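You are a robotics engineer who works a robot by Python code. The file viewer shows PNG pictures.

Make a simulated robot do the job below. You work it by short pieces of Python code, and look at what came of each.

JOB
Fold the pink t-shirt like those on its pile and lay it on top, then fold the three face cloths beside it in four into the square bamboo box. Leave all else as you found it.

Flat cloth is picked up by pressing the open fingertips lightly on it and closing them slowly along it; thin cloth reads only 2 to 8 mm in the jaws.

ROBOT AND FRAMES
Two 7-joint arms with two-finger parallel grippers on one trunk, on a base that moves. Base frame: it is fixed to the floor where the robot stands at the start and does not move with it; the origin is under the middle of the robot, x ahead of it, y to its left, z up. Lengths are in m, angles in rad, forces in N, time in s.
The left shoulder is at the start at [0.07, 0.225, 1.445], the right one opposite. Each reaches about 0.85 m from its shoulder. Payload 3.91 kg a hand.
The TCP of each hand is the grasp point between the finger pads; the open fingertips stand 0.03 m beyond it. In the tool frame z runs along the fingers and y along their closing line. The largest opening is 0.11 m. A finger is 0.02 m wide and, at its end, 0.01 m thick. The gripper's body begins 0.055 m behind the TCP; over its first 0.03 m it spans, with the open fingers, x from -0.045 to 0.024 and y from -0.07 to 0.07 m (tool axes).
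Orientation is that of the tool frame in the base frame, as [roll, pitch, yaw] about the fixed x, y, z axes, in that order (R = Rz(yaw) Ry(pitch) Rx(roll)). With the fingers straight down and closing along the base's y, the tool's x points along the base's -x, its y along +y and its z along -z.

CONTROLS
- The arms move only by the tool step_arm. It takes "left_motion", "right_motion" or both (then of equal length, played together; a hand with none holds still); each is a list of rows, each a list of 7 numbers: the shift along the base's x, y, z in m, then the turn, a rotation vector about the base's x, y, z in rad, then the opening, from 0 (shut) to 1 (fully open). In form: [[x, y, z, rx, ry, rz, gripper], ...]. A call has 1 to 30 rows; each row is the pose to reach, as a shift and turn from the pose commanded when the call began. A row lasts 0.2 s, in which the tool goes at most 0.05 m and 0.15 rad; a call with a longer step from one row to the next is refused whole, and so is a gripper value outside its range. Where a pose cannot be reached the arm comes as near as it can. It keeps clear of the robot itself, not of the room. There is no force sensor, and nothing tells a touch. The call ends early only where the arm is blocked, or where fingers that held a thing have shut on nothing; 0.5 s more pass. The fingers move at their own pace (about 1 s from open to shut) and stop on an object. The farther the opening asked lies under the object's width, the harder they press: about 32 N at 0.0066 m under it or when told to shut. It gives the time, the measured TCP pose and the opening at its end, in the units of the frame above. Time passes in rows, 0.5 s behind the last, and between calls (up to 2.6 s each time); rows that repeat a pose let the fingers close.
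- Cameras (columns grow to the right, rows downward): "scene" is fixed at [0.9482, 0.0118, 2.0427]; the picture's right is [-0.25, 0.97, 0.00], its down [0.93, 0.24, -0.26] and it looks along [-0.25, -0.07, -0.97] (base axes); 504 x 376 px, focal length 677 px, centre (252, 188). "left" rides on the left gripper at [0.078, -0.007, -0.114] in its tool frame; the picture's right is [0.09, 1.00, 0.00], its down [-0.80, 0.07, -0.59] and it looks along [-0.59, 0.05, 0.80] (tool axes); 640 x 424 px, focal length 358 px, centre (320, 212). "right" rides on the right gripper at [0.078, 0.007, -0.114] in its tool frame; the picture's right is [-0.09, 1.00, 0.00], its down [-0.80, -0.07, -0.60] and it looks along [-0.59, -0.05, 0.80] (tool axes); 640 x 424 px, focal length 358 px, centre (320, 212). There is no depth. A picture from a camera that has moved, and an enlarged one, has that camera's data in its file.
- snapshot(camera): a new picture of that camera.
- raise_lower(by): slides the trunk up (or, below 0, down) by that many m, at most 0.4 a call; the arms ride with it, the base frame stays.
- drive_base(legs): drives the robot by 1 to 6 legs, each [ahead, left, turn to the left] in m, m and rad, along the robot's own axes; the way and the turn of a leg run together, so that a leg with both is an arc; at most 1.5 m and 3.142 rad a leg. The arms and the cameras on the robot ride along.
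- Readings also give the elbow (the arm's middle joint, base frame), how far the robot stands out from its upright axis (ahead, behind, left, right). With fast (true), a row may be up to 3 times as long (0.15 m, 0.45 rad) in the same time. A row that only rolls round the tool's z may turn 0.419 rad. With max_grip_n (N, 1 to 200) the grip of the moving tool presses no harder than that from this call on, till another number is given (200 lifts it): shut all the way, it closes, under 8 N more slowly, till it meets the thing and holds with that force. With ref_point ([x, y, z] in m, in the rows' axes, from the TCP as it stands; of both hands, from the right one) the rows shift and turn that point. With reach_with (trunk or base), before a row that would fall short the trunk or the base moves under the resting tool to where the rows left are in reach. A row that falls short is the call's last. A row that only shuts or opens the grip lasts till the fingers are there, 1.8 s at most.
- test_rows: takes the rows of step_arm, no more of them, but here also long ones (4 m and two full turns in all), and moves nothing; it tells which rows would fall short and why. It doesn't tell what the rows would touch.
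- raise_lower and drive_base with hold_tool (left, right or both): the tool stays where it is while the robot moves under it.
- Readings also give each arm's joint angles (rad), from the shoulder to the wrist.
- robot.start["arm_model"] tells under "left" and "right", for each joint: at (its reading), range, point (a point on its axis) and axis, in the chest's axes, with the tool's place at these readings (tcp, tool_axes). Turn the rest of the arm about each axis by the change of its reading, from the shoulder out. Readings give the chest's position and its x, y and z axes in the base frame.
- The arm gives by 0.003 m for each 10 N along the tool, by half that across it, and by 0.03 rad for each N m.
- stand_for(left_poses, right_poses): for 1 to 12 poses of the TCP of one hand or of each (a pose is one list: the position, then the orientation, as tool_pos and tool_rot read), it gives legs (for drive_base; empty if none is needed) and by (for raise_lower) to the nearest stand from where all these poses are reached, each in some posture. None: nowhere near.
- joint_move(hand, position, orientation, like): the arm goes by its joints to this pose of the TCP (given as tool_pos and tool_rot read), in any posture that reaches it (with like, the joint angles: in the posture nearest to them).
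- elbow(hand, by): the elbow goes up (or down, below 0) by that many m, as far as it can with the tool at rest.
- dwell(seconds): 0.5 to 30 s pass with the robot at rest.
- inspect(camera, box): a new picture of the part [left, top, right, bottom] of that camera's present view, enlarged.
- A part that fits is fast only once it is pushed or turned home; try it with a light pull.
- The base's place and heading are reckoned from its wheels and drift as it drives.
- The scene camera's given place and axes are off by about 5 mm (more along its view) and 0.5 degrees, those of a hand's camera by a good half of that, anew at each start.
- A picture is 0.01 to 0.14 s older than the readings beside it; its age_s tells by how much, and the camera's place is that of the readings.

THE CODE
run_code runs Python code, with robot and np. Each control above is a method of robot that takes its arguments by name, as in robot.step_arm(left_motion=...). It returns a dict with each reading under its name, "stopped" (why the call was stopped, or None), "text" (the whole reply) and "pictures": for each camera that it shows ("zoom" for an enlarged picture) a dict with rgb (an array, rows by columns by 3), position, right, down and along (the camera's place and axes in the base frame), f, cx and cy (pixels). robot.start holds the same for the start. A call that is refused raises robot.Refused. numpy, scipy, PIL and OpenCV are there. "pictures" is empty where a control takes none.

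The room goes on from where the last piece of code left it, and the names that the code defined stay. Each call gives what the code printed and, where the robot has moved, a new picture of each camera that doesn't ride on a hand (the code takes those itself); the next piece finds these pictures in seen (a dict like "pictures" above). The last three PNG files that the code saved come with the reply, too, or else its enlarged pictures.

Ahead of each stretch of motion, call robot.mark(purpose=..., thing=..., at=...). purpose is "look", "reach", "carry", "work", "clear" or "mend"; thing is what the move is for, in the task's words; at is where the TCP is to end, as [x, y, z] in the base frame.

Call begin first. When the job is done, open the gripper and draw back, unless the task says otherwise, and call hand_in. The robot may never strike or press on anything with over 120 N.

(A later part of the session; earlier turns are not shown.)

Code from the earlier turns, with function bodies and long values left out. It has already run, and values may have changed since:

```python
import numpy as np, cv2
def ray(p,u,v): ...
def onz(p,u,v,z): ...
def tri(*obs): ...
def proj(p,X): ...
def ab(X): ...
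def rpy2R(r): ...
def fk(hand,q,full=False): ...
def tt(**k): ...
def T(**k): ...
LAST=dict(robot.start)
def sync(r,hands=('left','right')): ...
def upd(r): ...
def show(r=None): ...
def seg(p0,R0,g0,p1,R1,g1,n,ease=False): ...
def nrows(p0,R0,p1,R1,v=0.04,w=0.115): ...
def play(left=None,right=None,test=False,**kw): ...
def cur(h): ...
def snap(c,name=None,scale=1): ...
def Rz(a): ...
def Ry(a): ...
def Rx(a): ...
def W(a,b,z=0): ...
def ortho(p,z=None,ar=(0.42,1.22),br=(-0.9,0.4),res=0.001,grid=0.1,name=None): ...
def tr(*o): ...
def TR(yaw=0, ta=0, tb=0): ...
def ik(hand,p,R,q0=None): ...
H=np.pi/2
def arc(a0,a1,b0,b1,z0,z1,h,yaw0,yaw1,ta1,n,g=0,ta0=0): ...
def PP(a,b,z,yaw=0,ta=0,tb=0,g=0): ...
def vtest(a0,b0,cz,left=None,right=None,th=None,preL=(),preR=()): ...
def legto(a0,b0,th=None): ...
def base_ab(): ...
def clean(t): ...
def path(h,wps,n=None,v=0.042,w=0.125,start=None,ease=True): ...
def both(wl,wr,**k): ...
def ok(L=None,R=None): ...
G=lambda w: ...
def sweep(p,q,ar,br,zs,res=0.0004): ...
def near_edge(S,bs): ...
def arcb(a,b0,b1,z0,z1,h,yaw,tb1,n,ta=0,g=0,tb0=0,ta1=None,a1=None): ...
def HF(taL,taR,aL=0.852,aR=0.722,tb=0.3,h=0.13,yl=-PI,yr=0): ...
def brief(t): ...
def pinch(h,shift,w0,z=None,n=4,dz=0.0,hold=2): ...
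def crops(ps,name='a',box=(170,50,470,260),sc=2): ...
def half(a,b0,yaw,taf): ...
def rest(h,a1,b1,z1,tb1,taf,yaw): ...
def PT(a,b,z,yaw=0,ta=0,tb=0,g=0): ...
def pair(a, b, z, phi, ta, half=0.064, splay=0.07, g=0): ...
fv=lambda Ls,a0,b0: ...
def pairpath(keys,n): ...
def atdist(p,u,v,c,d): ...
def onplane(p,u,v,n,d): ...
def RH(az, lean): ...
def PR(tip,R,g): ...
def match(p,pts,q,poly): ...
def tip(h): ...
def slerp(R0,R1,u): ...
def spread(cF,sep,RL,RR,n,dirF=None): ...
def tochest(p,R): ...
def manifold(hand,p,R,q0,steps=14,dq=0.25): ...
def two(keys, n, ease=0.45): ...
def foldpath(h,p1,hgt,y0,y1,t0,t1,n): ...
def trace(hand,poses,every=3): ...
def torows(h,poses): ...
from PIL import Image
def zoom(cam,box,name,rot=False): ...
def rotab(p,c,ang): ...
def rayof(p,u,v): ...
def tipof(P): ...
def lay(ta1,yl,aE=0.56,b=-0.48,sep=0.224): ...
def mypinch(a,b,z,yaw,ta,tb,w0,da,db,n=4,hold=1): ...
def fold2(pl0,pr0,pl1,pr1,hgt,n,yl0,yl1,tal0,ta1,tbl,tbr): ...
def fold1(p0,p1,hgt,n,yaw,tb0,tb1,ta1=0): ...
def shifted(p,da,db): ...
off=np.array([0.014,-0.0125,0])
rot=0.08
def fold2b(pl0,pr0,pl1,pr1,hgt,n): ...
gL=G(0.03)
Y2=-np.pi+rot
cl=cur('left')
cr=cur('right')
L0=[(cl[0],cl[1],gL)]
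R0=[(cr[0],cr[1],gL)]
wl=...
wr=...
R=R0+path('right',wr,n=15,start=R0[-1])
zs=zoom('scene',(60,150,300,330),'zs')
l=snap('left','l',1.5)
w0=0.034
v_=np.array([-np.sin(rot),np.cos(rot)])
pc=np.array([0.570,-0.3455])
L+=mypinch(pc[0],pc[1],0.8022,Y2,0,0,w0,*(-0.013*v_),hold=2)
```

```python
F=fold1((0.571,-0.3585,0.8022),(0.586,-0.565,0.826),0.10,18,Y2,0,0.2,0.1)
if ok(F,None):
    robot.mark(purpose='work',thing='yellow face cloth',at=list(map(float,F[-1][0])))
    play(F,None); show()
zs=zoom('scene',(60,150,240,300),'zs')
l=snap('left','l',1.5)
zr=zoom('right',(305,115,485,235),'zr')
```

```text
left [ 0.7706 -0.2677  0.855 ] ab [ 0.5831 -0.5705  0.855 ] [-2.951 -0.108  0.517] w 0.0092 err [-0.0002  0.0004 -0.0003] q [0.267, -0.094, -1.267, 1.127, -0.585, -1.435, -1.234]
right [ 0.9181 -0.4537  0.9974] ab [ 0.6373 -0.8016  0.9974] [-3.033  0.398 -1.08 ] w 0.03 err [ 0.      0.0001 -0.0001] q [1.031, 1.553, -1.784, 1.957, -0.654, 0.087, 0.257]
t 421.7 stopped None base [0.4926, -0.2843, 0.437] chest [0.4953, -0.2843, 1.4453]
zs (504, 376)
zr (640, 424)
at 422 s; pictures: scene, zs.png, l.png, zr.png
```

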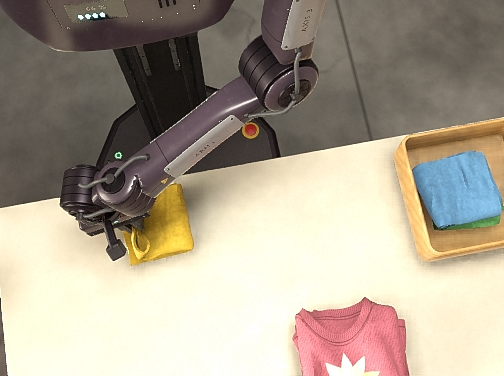

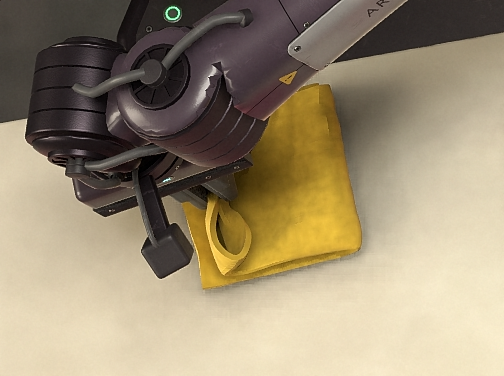

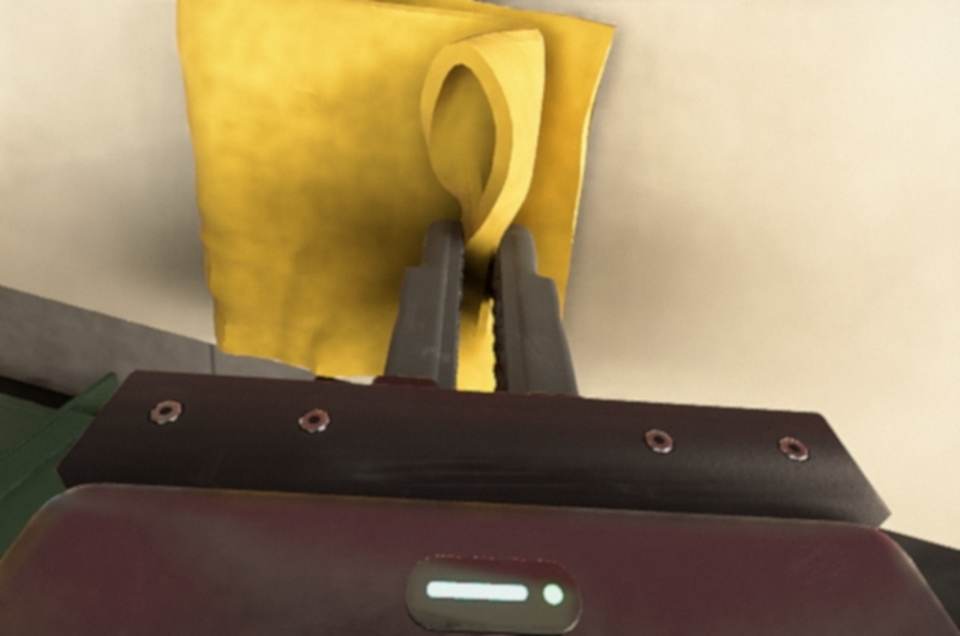

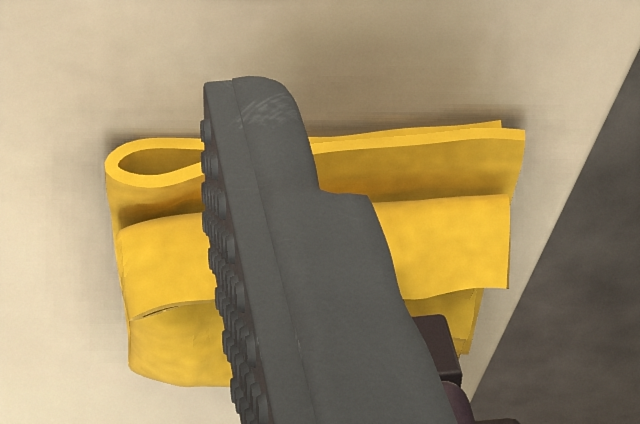

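```python
for uv,z in [((361,248),0.815),((328,85),0.812),((345,165),0.813),((203,289),0.808),((185,205),0.806)]: print(uv,ab(onz(zs,*uv,z))+off)
for uv,z in [((178,20),0.815),((200,220),0.815),((218,350),0.812),((615,25),0.81),((572,240),0.807)]: print(uv,ab(onz(l,uv[0]/1.5,uv[1]/1.5,z)))
```

```text
(361, 248) [ 0.6436 -0.4716  0.815 ]
(328, 85) [ 0.516  -0.4762  0.812 ]
(345, 165) [ 0.5795 -0.4733  0.813 ]
(203, 289) [ 0.6511 -0.5904  0.808 ]
(185, 205) [ 0.5862 -0.5953  0.806 ]
(178, 20) [ 0.6265 -0.464   0.815 ]
(200, 220) [ 0.5642 -0.4653  0.815 ]
(218, 350) [ 0.5062 -0.466   0.812 ]
(615, 25) [ 0.6484 -0.5872  0.81  ]
(572, 240) [ 0.5864 -0.5925  0.807 ]
at 422 s; pictures: none, as the robot has not moved
```

```python
cl=cur('left')
L=[(cl[0],cl[1],G(0.032))]
X=path('left',[PT(0.587,-0.582,0.833,Y2,0.1,0.14,G(0.032)),PT(0.588,-0.603,0.849,Y2,0.1,0.05,G(0.034)),PT(0.588,-0.594,0.882,Y2,0.08,-0.03,G(0.04)),PT(0.582,-0.53,0.893,Y2,0.03,-0.08,G(0.046)),PT(0.578,-0.483,0.878,Y2,0.0,-0.1,G(0.046))],n=12,start=L[-1])
if ok(L+X,None):
    robot.mark(purpose='clear',thing='yellow face cloth',at=list(map(float,X[-1][0])))
    play(L+X,None); show()
zs=zoom('scene',(60,150,240,300),'zs')
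l=snap('left','l',1.5)
zr=zoom('right',(305,115,485,235),'zr')
```

```text
left [ 0.7265 -0.1882  0.9078] ab [ 0.5771 -0.4798  0.9078] [3.046 0.012 0.518] w 0.0451 err [-0.0009 -0.0002 -0.0001] q [-0.07, 0.234, -0.792, 1.707, -0.887, -1.335, -1.365]
right [ 0.9179 -0.4536  0.9974] ab [ 0.6372 -0.8015  0.9974] [-3.033  0.398 -1.08 ] w 0.03 err [-0.0002  0.0002 -0.0001] q [1.031, 1.552, -1.784, 1.953, -0.654, 0.091, 0.253]
t 425.4 stopped None base [0.4926, -0.2843, 0.437] chest [0.4941, -0.2832, 1.4454]
zs (504, 376)
zr (640, 424)
at 425 s; pictures: scene, zs.png, l.png, zr.png
```

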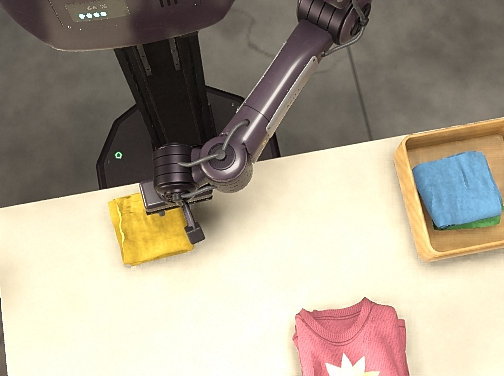

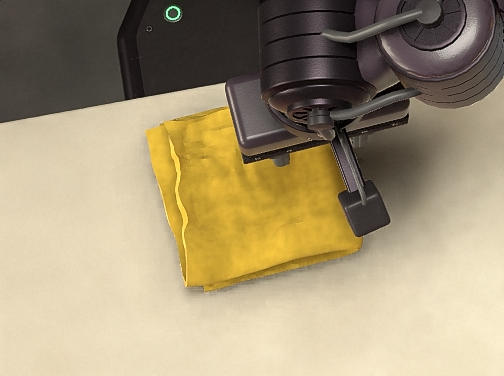

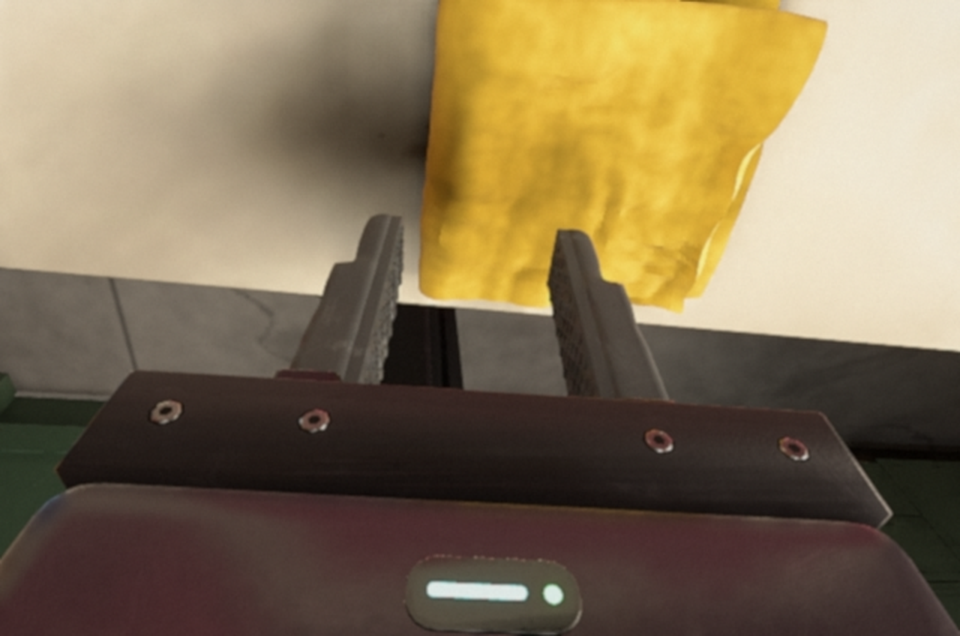

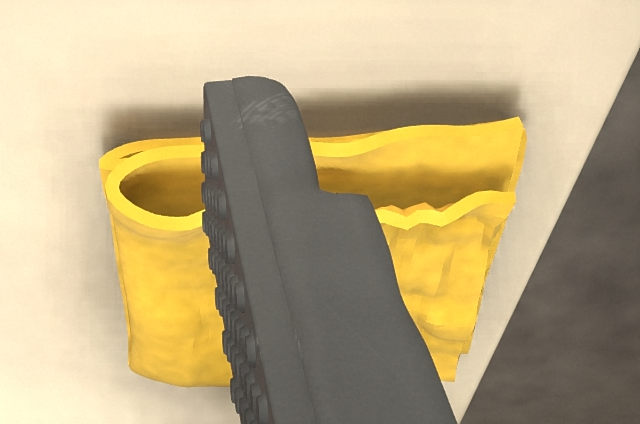

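```python
for uv in [(438,10),(428,150),(422,230),(421,285)]: print(uv,ab(onz(l,uv[0]/1.5,uv[1]/1.5,0.813)))
tr((l,826/1.5,22/1.5),(zr,106,185))
w0=0.046
fe=ab(onz(l,427/1.5,165/1.5,0.813))[:2]; print(fe)
pc=np.array([0.577,fe[1]+0.005-0.023]); print(pc)
Y3=-np.pi+0.05; v3=np.array([-np.sin(0.05),np.cos(0.05)])
L=path('left',[PT(pc[0],pc[1]+0.002,0.84,Y3,0,-0.17,G(w0)),PT(pc[0],pc[1],0.8055,Y3,0,-0.2,G(w0))],n=5)
L+=mypinch(pc[0],pc[1],0.8055,Y3,0,-0.2,w0,*(-0.017*v3),n=5,hold=2)
if ok(L,None):
    robot.mark(purpose='reach',thing='yellow face cloth',at=list(map(float,L[-1][0])))
    play(L,None); show()
l=snap('left','l',1.5)
zb=zoom('scene',(404,130,504,250),'zb')
```

```text
(438, 10) [ 0.6279 -0.4667  0.813 ]
(428, 150) [ 0.5799 -0.4686  0.813 ]
(422, 230) [ 0.5449 -0.4698  0.813 ]
(421, 285) [ 0.5167 -0.4721  0.813 ]
[ 0.6467 -0.5969  0.8255] [0.0005 0.0005]
[ 0.5738 -0.4688]
[ 0.577  -0.4868]
left [ 0.7349 -0.2039  0.8381] ab [ 0.578  -0.4976  0.8381] [2.939 0.012 0.487] w 0.0105 err [0.     0.0003 0.0032] q [0.08, 0.291, -1.033, 1.475, -0.604, -0.993, -1.475]
right [ 0.9175 -0.4534  0.9975] ab [ 0.6369 -0.8011  0.9975] [-3.033  0.398 -1.08 ] w 0.03 err [-0.0006  0.0004  0.    ] q [1.031, 1.55, -1.784, 1.951, -0.654, 0.091, 0.253]
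t 428.1 stopped None base [0.4926, -0.2843, 0.437] chest [0.4932, -0.2829, 1.4454]
zb (504, 376)
at 428 s; pictures: scene, l.png, zb.png
```

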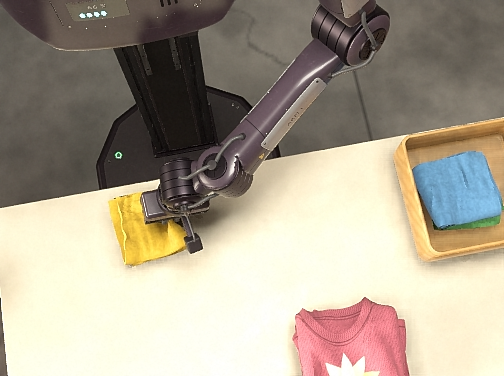

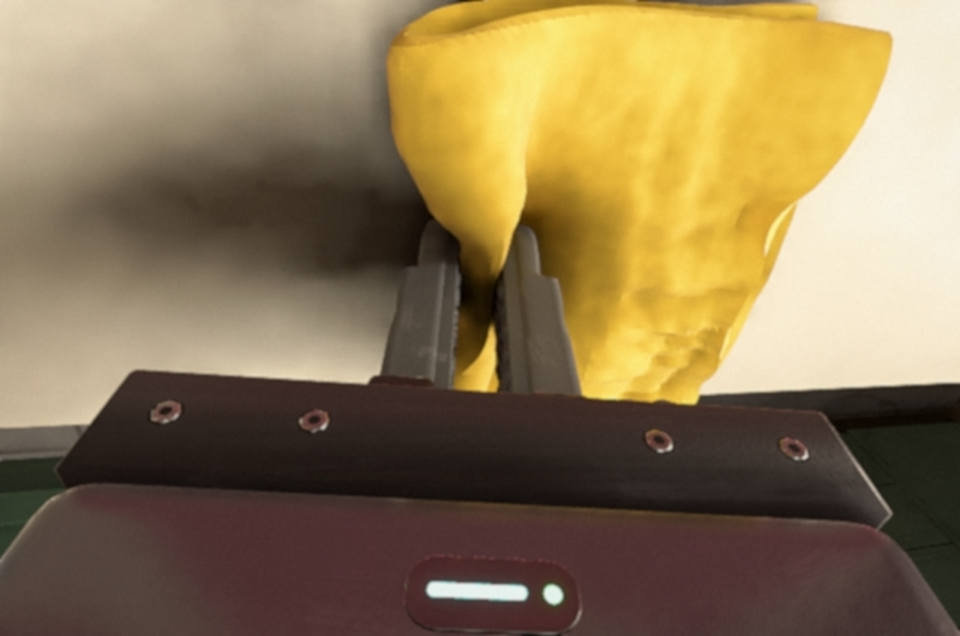

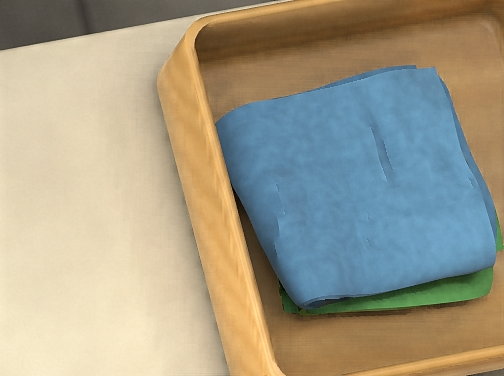

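```python
cb=0.038
C=path('left',[PT(0.579,-0.503,0.87,Y3,0,-0.15,0),PT(0.60,-0.44,0.985,-2.8,0.03,-0.08,0),PT(0.64,-0.2,1.05,-2.15,0.15,0.0,0),PT(0.685,cb,1.03,-H,0.3,0.0,0)],v=0.033)
print(len(C))
if ok(C,None):
    robot.mark(purpose='carry',thing='yellow face cloth',at=list(map(float,C[-1][0])))
    play(C,None); show()
l=snap('left','l',1.5)
zb=zoom('scene',(384,130,504,280),'zb')
```

```text
22
left [0.5946 0.3224 1.0592] ab [0.6753 0.0383 1.0592] [2.848 0.    2.007] w 0.0092 err [-0.0009 -0.0001  0.0005] q [0.161, -0.145, 0.983, 1.925, 0.215, -1.735, -2.775]
right [ 0.9175 -0.4535  0.9976] ab [ 0.6368 -0.8012  0.9976] [-3.032  0.398 -1.08 ] w 0.03 err [-0.0006  0.0003  0.0001] q [1.03, 1.553, -1.785, 1.951, -0.651, 0.093, 0.251]
t 433.1 stopped None base [0.4926, -0.2843, 0.437] chest [0.4937, -0.2819, 1.4458]
zb (504, 376)
at 434 s; pictures: scene, l.png, zb.png
```

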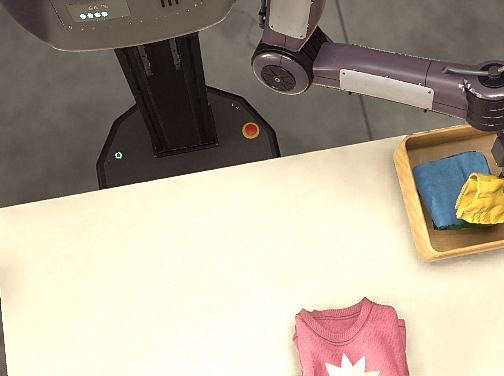

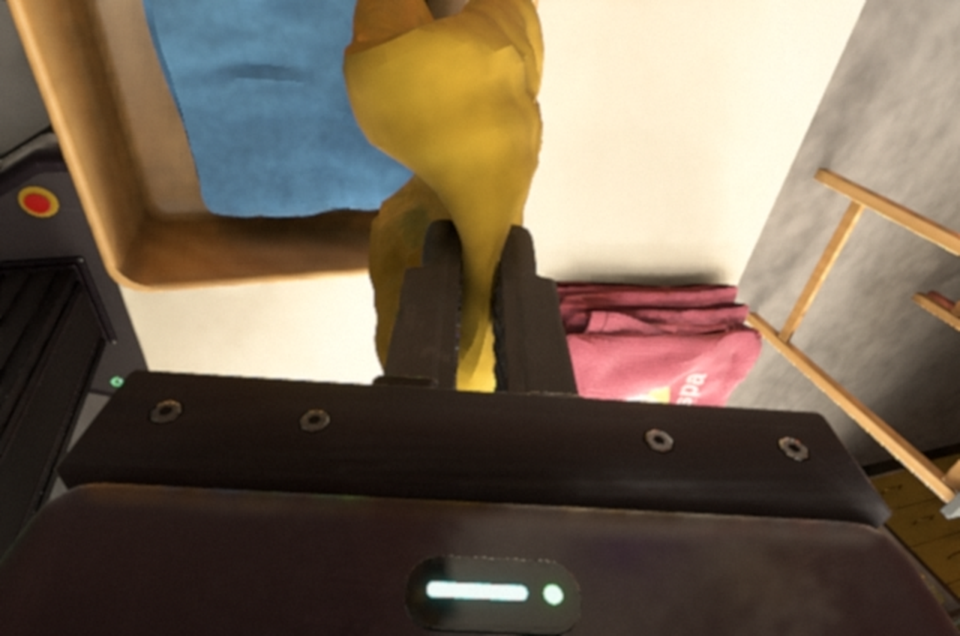

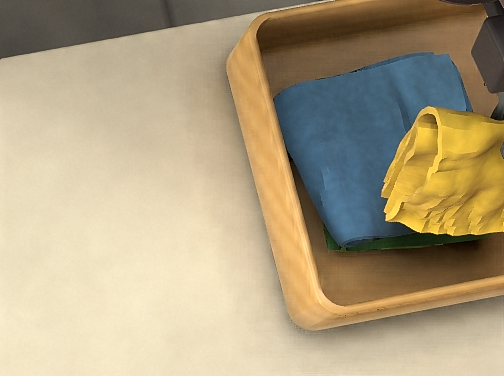

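```python
print([k for k in LAST.keys()]); print('elbow',ab(np.array(LAST['left_elbow'])))
off2=np.array([0.018,-0.008,0])
for z in (0.91,0.925,0.94):
    print(z,'scene',[ab(onz(zb,*uv,z))+off2 for uv in [(382,197),(387,220),(420,233),(470,235)]])
    print('   left',[ab(onz(l,uv[0]/1.5,uv[1]/1.5,z)) for uv in [(370,240),(378,350),(380,207),(357,20),(540,20),(525,200)]])
print('blue',[ab(onz(l,uv[0]/1.5,uv[1]/1.5,0.845)) for uv in [(207,210),(370,208),(147,5)]],[ab(onz(zb,*uv,0.845))+off2 for uv in [(275,97),(450,55),(345,245)]])
zl=zoom('left',(200,0,400,260),'zl')
zb2=zoom('scene',(444,160,504,235),'zb2')
```

```text
['stopped', 'text', 'time', 'left_tool_pos', 'left_tool_rot', 'left_grip_width', 'left_joint angles', 'left_elbow', 'right_tool_pos', 'right_tool_rot', 'right_grip_width', 'right_joint angles', 'right_elbow', 'trunk travel left (down, up)', 'robot x, y, heading', 'stands out', 'chest position', 'chest axes', 'pictures', 'arm_model', "left joints allow a turn about the tool's z of", "right joints allow a turn about the tool's z of"]
elbow [ 0.4527 -0.2663  1.152 ]
0.91 scene [array([ 0.6787, -0.008 ,  0.91  ]), array([ 0.695 , -0.0089,  0.91  ]), array([0.7079, 0.0109, 0.91  ]), array([0.7154, 0.044 , 0.91  ])]
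   left [array([ 0.6653, -0.0256,  0.91  ]), array([ 0.6672, -0.1023,  0.91  ]), array([ 0.6711, -0.0069,  0.91  ]), array([0.6639, 0.0778, 0.91  ]), array([0.7459, 0.0811, 0.91  ]), array([ 0.7512, -0.0072,  0.91  ])]
0.925 scene [array([ 0.6814, -0.0132,  0.925 ]), array([ 0.6974, -0.0141,  0.925 ]), array([0.7102, 0.0054, 0.925 ]), array([0.7176, 0.0381, 0.925 ])]
   left [array([ 0.6636, -0.0173,  0.925 ]), array([ 0.6654, -0.0896,  0.925 ]), array([0.6691, 0.0002, 0.925 ]), array([0.6623, 0.08  , 0.925 ]), array([0.7396, 0.0832, 0.925 ]), array([0.7445, 0.    , 0.925 ])]
0.94 scene [array([ 0.684 , -0.0184,  0.94  ]), array([ 0.6999, -0.0193,  0.94  ]), array([ 0.7124, -0.    ,  0.94  ]), array([0.7198, 0.0322, 0.94  ])]
   left [array([ 0.662 , -0.0091,  0.94  ]), array([ 0.6637, -0.0768,  0.94  ]), array([0.6671, 0.0074, 0.94  ]), array([0.6607, 0.0822, 0.94  ]), array([0.7332, 0.0852, 0.94  ]), array([0.7378, 0.0072, 0.94  ])]
blue [array([ 0.579 , -0.0343,  0.845 ]), array([ 0.6735, -0.0383,  0.845 ]), array([0.5743, 0.0705, 0.845 ])] [array([ 0.5793, -0.0433,  0.845 ]), array([0.5714, 0.0923, 0.845 ]), array([ 0.6966, -0.0209,  0.845 ])]
zl (640, 424)
zb2 (504, 376)
at 434 s; pictures: zl.png, zb2.png
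```

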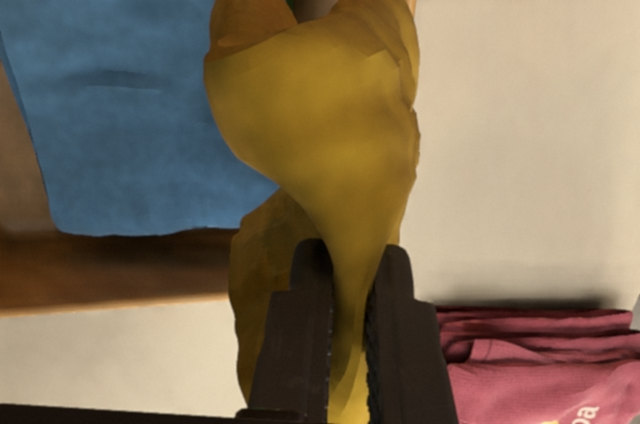

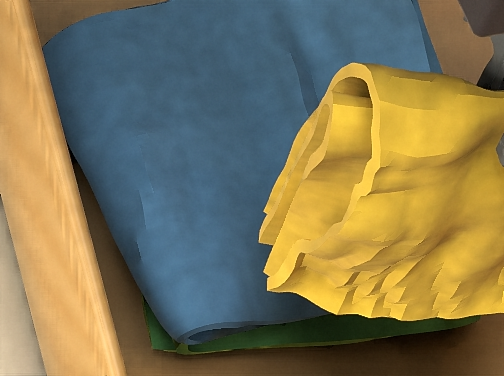

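```python
keys=[(0.693,1.01,0.38),(0.70,0.99,0.48),(0.705,0.971,0.57),(0.704,0.956,0.6),(0.69,0.951,0.6),(0.672,0.95,0.6),(0.654,0.946,0.6),(0.638,0.937,0.58),(0.625,0.922,0.54),(0.614,0.903,0.48),(0.607,0.885,0.43),(0.603,0.870,0.4)]
cb=0.036
D=[PT(a,cb,z,-H,ta,0,0) for a,z,ta in keys]
E=[PT(0.594,cb,0.872,-H,0.4,0,0),PT(0.594,cb,0.872,-H,0.4,0,G(0.03)),PT(0.586,cb,0.883,-H,0.38,0,G(0.03)),PT(0.574,cb,0.902,-H,0.34,0,G(0.03)),PT(0.566,cb-0.005,0.93,-H,0.3,0,G(0.03))]
print(play(D+E,None,test=True)[:600])
print(LAST["left joints allow a turn about the tool's z of"])
```

```text
every row is in reach
[1.222, -2.269]
at 434 s; pictures: scene
```

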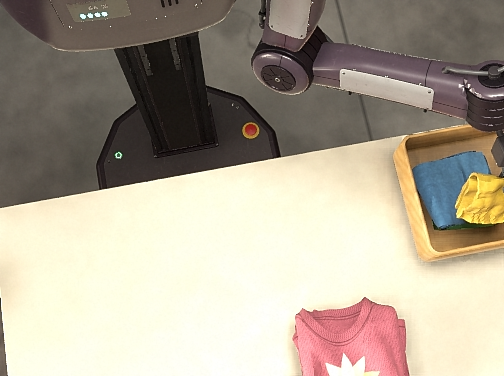

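```python
robot.mark(purpose='carry',thing='yellow face cloth',at=list(map(float,D[-1][0])))
play(D,None); show()
l=snap('left','l',1.5)
zb=zoom('scene',(384,130,504,280),'zb')
zb2=zoom('scene',(414,180,504,245),'zb2')
```

```text
left [0.5191 0.2847 0.8973] ab [0.5909 0.0364 0.8973] [2.742 0.005 2.005] w 0.0092 err [-0.0005  0.0002 -0.0003] q [0.127, -0.197, 1.534, 1.56, -0.916, -1.232, -2.218]
right [ 0.9178 -0.453   0.9976] ab [ 0.6373 -0.8009  0.9976] [-3.033  0.398 -1.082] w 0.03 err [-0.0003  0.0008  0.0001] q [1.031, 1.55, -1.784, 1.95, -0.653, 0.093, 0.253]
t 438.6 stopped None base [0.4926, -0.2843, 0.437] chest [0.4933, -0.2816, 1.4455]
zb (504, 376)
zb2 (504, 376)
at 439 s; pictures: scene, l.png, zb.png, zb2.png
```

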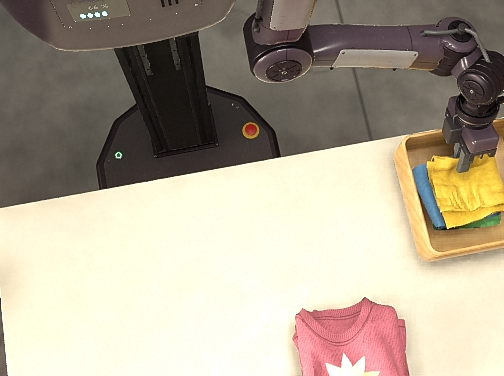

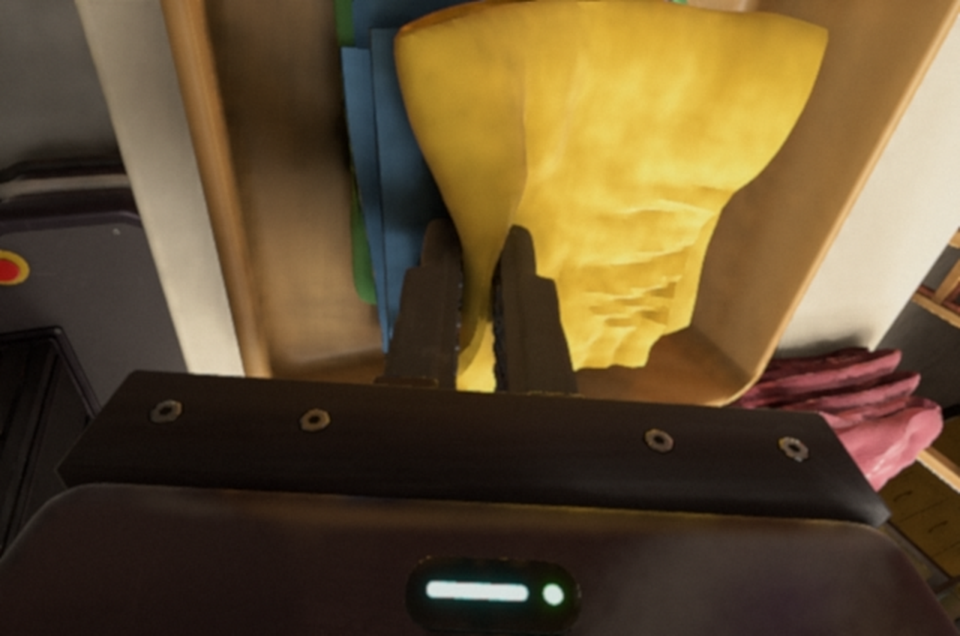

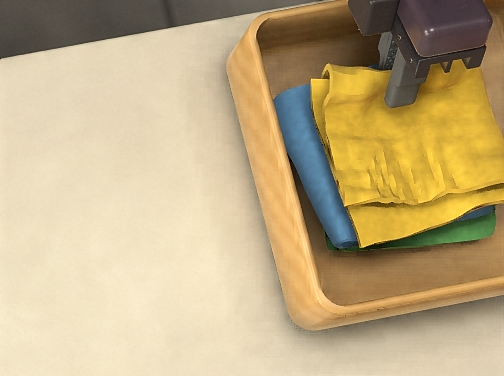

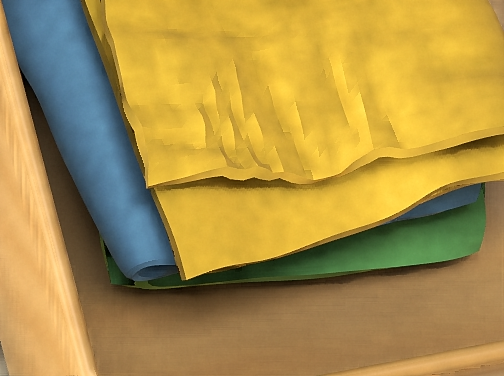

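```python
z1=zoom('scene',(420,155,470,230),'z1')
im=z1['rgb'].astype('uint8'); Image.fromarray(im).resize((1008,752),Image.LANCZOS).save('z1.png')
z2=zoom('left',(250,0,570,260),'z2')
for uv,z in [((183,277),0.855),((148,186),0.868),((500,178),0.86),((500,130),0.87)]: print(uv,ab(onz(zb2,*uv,z))+off2)
for uv,z in [((827,35),0.865),((720,215),0.865),((690,325),0.855),((648,365),0.865),((398,35),0.885)]: print(uv,ab(onz(l,uv[0]/1.5,uv[1]/1.5,z)))
```

```text
z1 (504, 376)
z2 (640, 424)
(183, 277) [ 0.7013 -0.0136  0.855 ]
(148, 186) [ 0.6726 -0.0212  0.868 ]
(500, 178) [0.6893 0.0929 0.86  ]
(500, 130) [0.6757 0.0931 0.87  ]
(827, 35) [0.7222 0.0929 0.865 ]
(720, 215) [0.7052 0.0307 0.865 ]
(690, 325) [ 0.7256 -0.0346  0.855 ]
(648, 365) [ 0.696  -0.0438  0.865 ]
(398, 35) [0.5733 0.0942 0.885 ]
at 439 s; pictures: z1.png, z2.png
```

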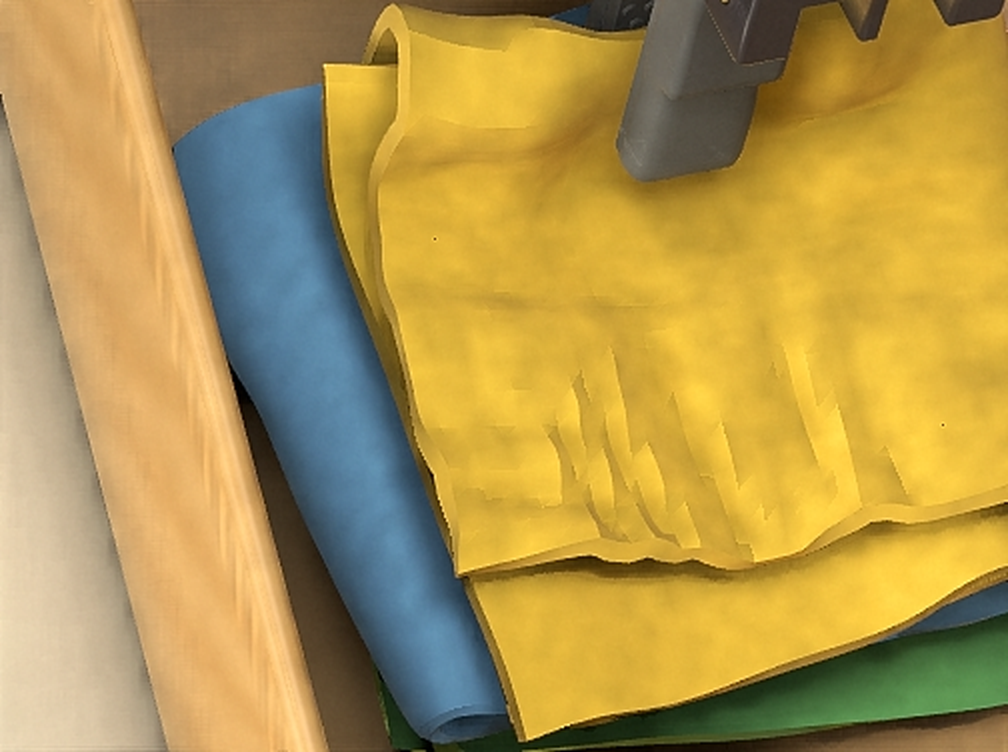

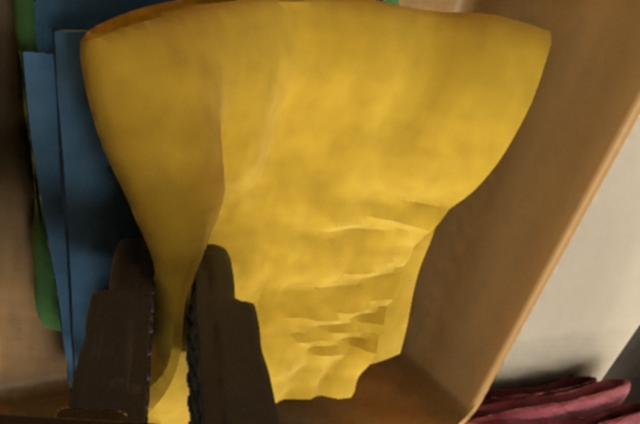

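```python
E2=path('left',[PT(0.56,cb-0.02,0.975,-H,0.25,0.03,G(0.03)),PT(0.56,cb-0.06,1.02,-H,0.2,0.1,G(0.03))],start=E[-1],n=4)
print(brief(play(E+E2,None,test=True)))
robot.mark(purpose='clear',thing='yellow face cloth',at=list(map(float,E2[-1][0])))
play(E+E2,None); show()
l=snap('left','l',1.5)
zb=zoom('scene',(384,130,504,280),'zb')
z1=zoom('scene',(410,140,504,240),'z1')
im=z1['rgb'].astype('uint8'); Image.fromarray(im).resize((1008,752),Image.LANCZOS).save('z1.png')
```

```text
OK
left [0.5124 0.2118 1.0492] ab [ 0.5538 -0.0267  1.0492] [ 2.943 -0.094  2.028] w 0.0301 err [-0.0004  0.0002 -0.0001] q [-0.963, 0.628, 0.803, 2.225, -1.332, -0.663, -0.237]
right [ 0.9176 -0.4528  0.9977] ab [ 0.6372 -0.8006  0.9977] [-3.033  0.398 -1.082] w 0.03 err [-0.0005  0.001   0.0002] q [1.031, 1.55, -1.784, 1.95, -0.656, 0.093, 0.253]
t 443.3 stopped None base [0.4926, -0.2843, 0.437] chest [0.4923, -0.2816, 1.445]
zb (504, 376)
z1 (504, 376)
at 443 s; pictures: scene, l.png, zb.png, z1.png
```

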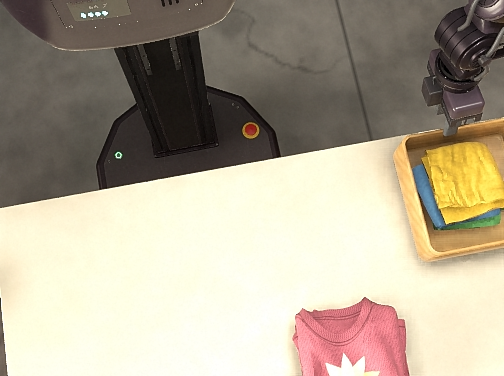

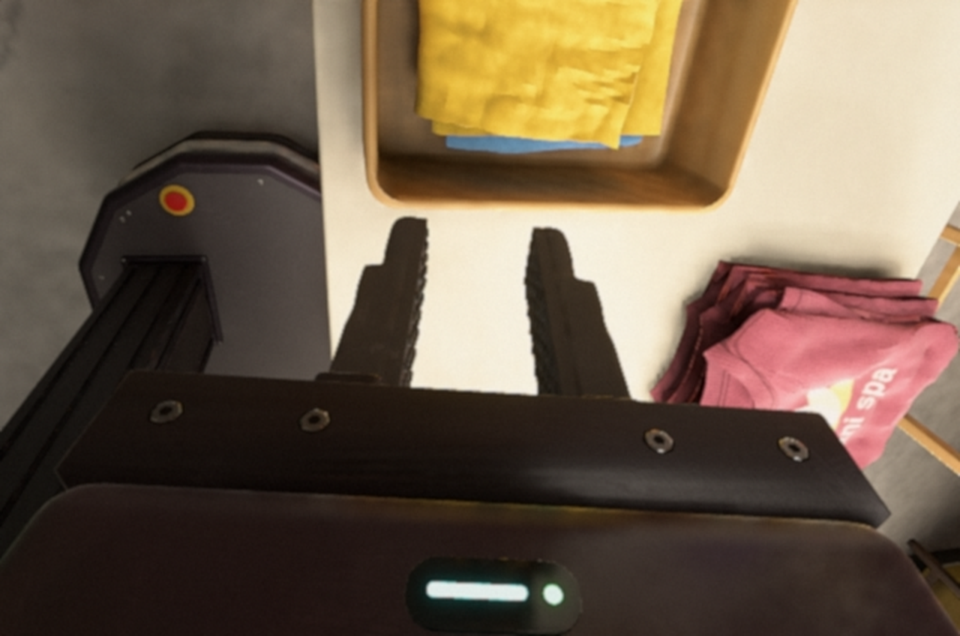

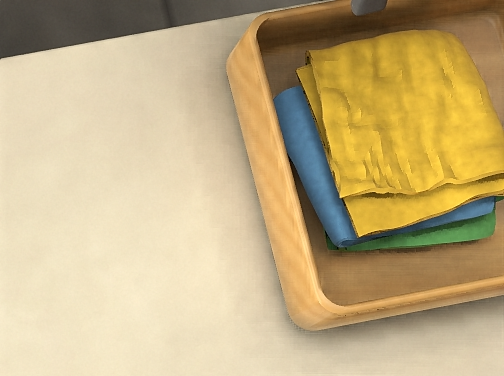

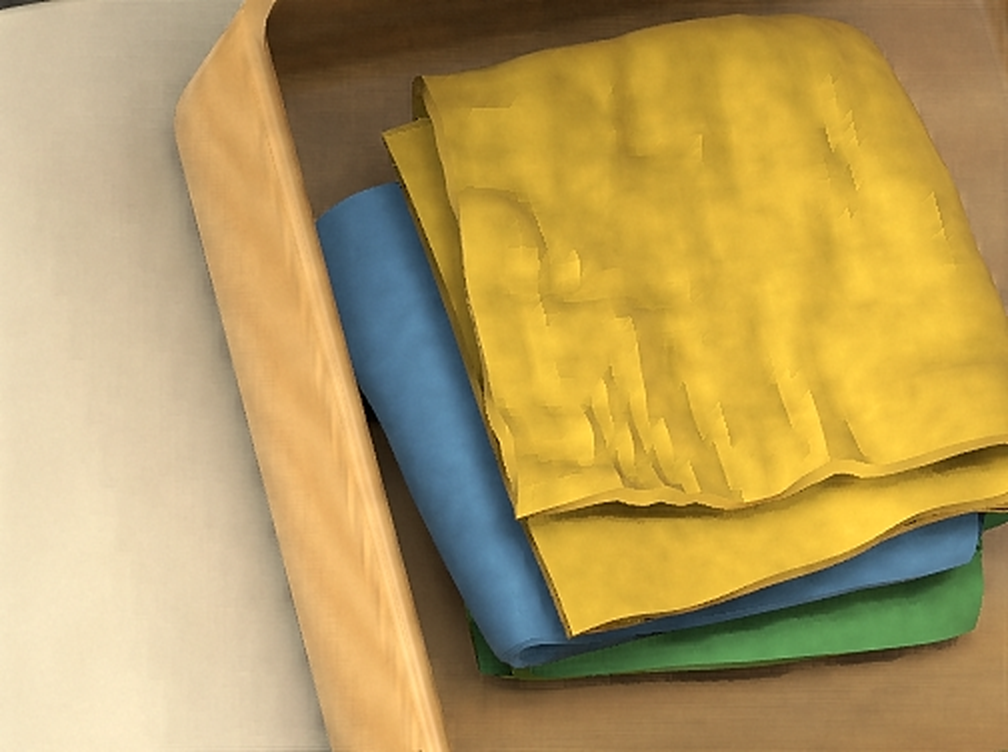

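```python
zl=zoom('left',(270,0,470,120),'zl')
z1=zoom('scene',(410,140,504,240),'z1')
z1_=shifted(z1,0.018,-0.008)
a=ortho(zl,0.865,(0.53,0.73),(-0.06,0.06),0.0003,0.02,'ol')
b=ortho(z1_,0.865,(0.53,0.73),(-0.06,0.06),0.0003,0.02,'os')
A_=Image.open('ol.png'); B__=Image.open('os.png')
im=Image.new('RGB',(A_.width*2,A_.height)); im.paste(A_,(0,0)); im.paste(B__,(A_.width,0)); im.save('cmp.png')
Image.fromarray(zl['rgb'].astype('uint8')).save('zl.png'); Image.fromarray(z1['rgb'].astype('uint8')).save('z1.png')
```

```text
zl (640, 424)
z1 (504, 376)
at 443 s; pictures: cmp.png, zl.png, z1.png
```

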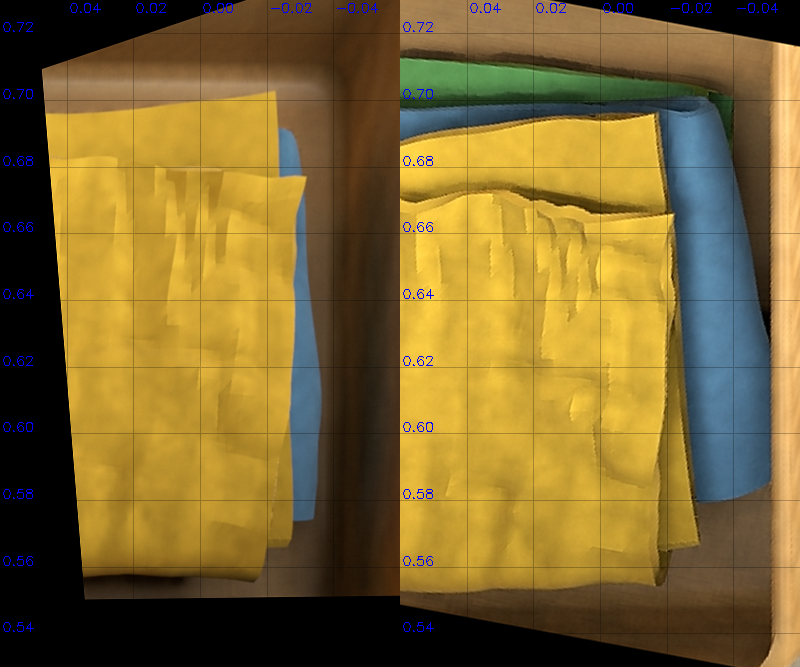

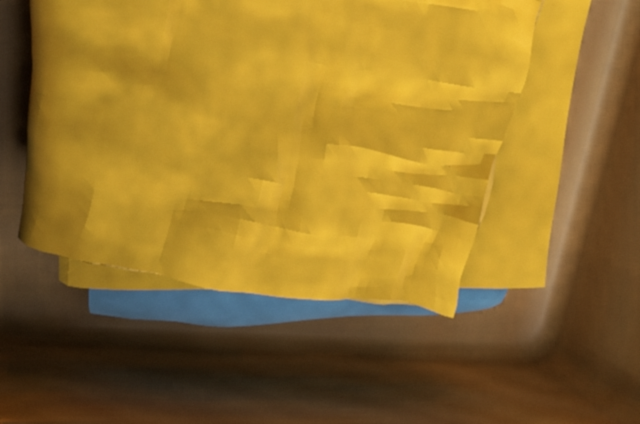

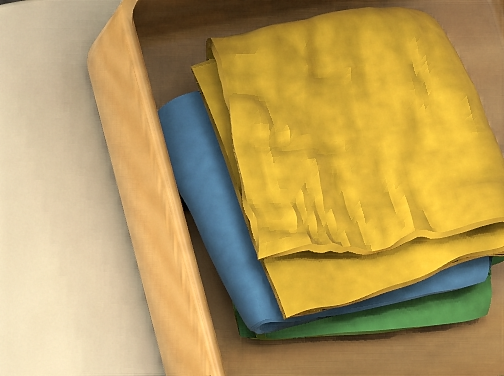

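```python
s=snap('scene')
s0=robot.start['pictures']['scene']['rgb'].astype('uint8')
Image.fromarray(np.hstack([s0,s['rgb'].astype('uint8')])).resize((1512,564),Image.LANCZOS).save('cmp.png')
zp=zoom('scene',(280,280,430,376),'zp')
zl=zoom('left',(420,150,640,330),'zl')
show()
```

```text
zp (504, 376)
zl (640, 424)
left [0.5124 0.2118 1.0492] ab [ 0.5538 -0.0267  1.0492] [ 2.943 -0.094  2.028] w 0.0301 err [-0.0004  0.0002 -0.0001] q [-0.963, 0.628, 0.803, 2.225, -1.332, -0.663, -0.237]
right [ 0.9176 -0.4528  0.9977] ab [ 0.6372 -0.8006  0.9977] [-3.033  0.398 -1.082] w 0.03 err [-0.0005  0.001   0.0002] q [1.031, 1.55, -1.784, 1.95, -0.656, 0.093, 0.253]
t 443.3 stopped None base [0.4926, -0.2843, 0.437] chest [0.4923, -0.2816, 1.445]
at 443 s; pictures: cmp.png, zp.png, zl.png
```

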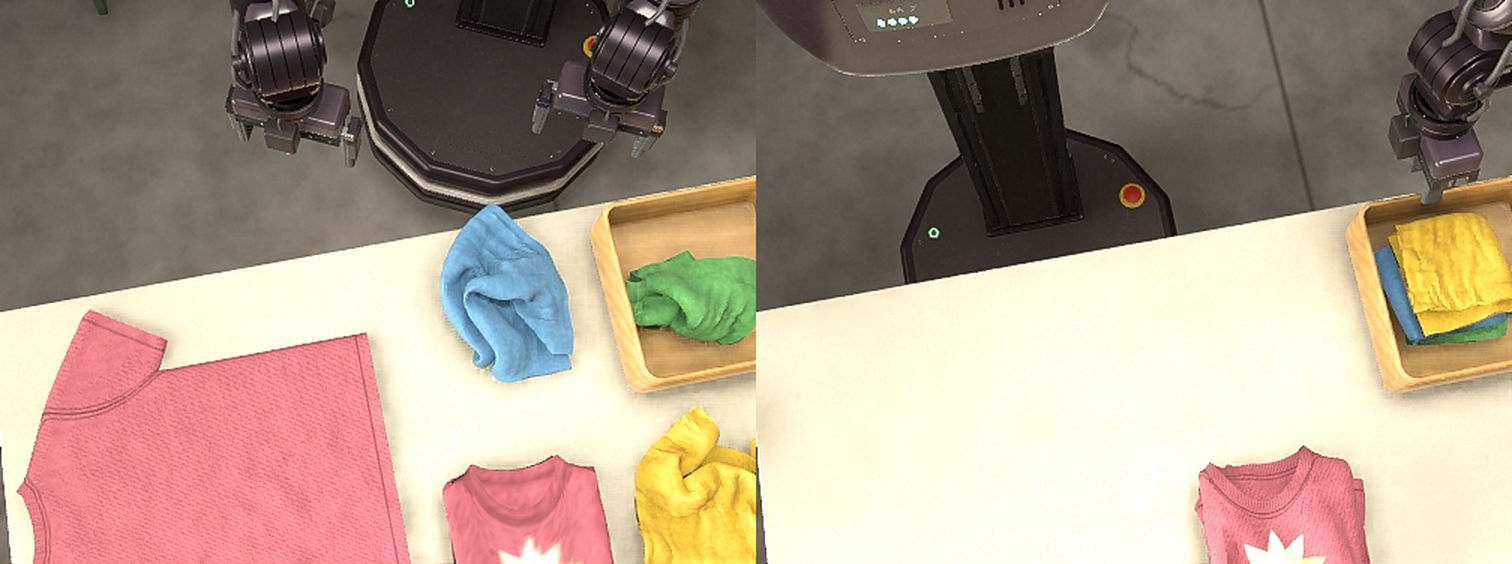

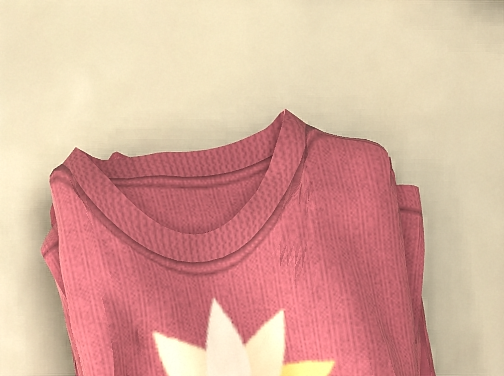

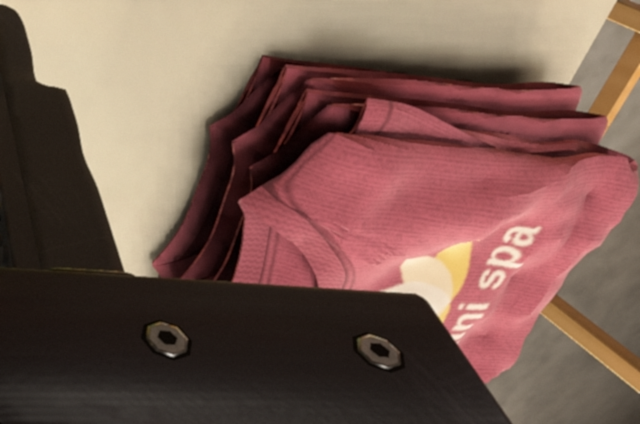

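Request:
hand_in()

```text
Handed in.
```

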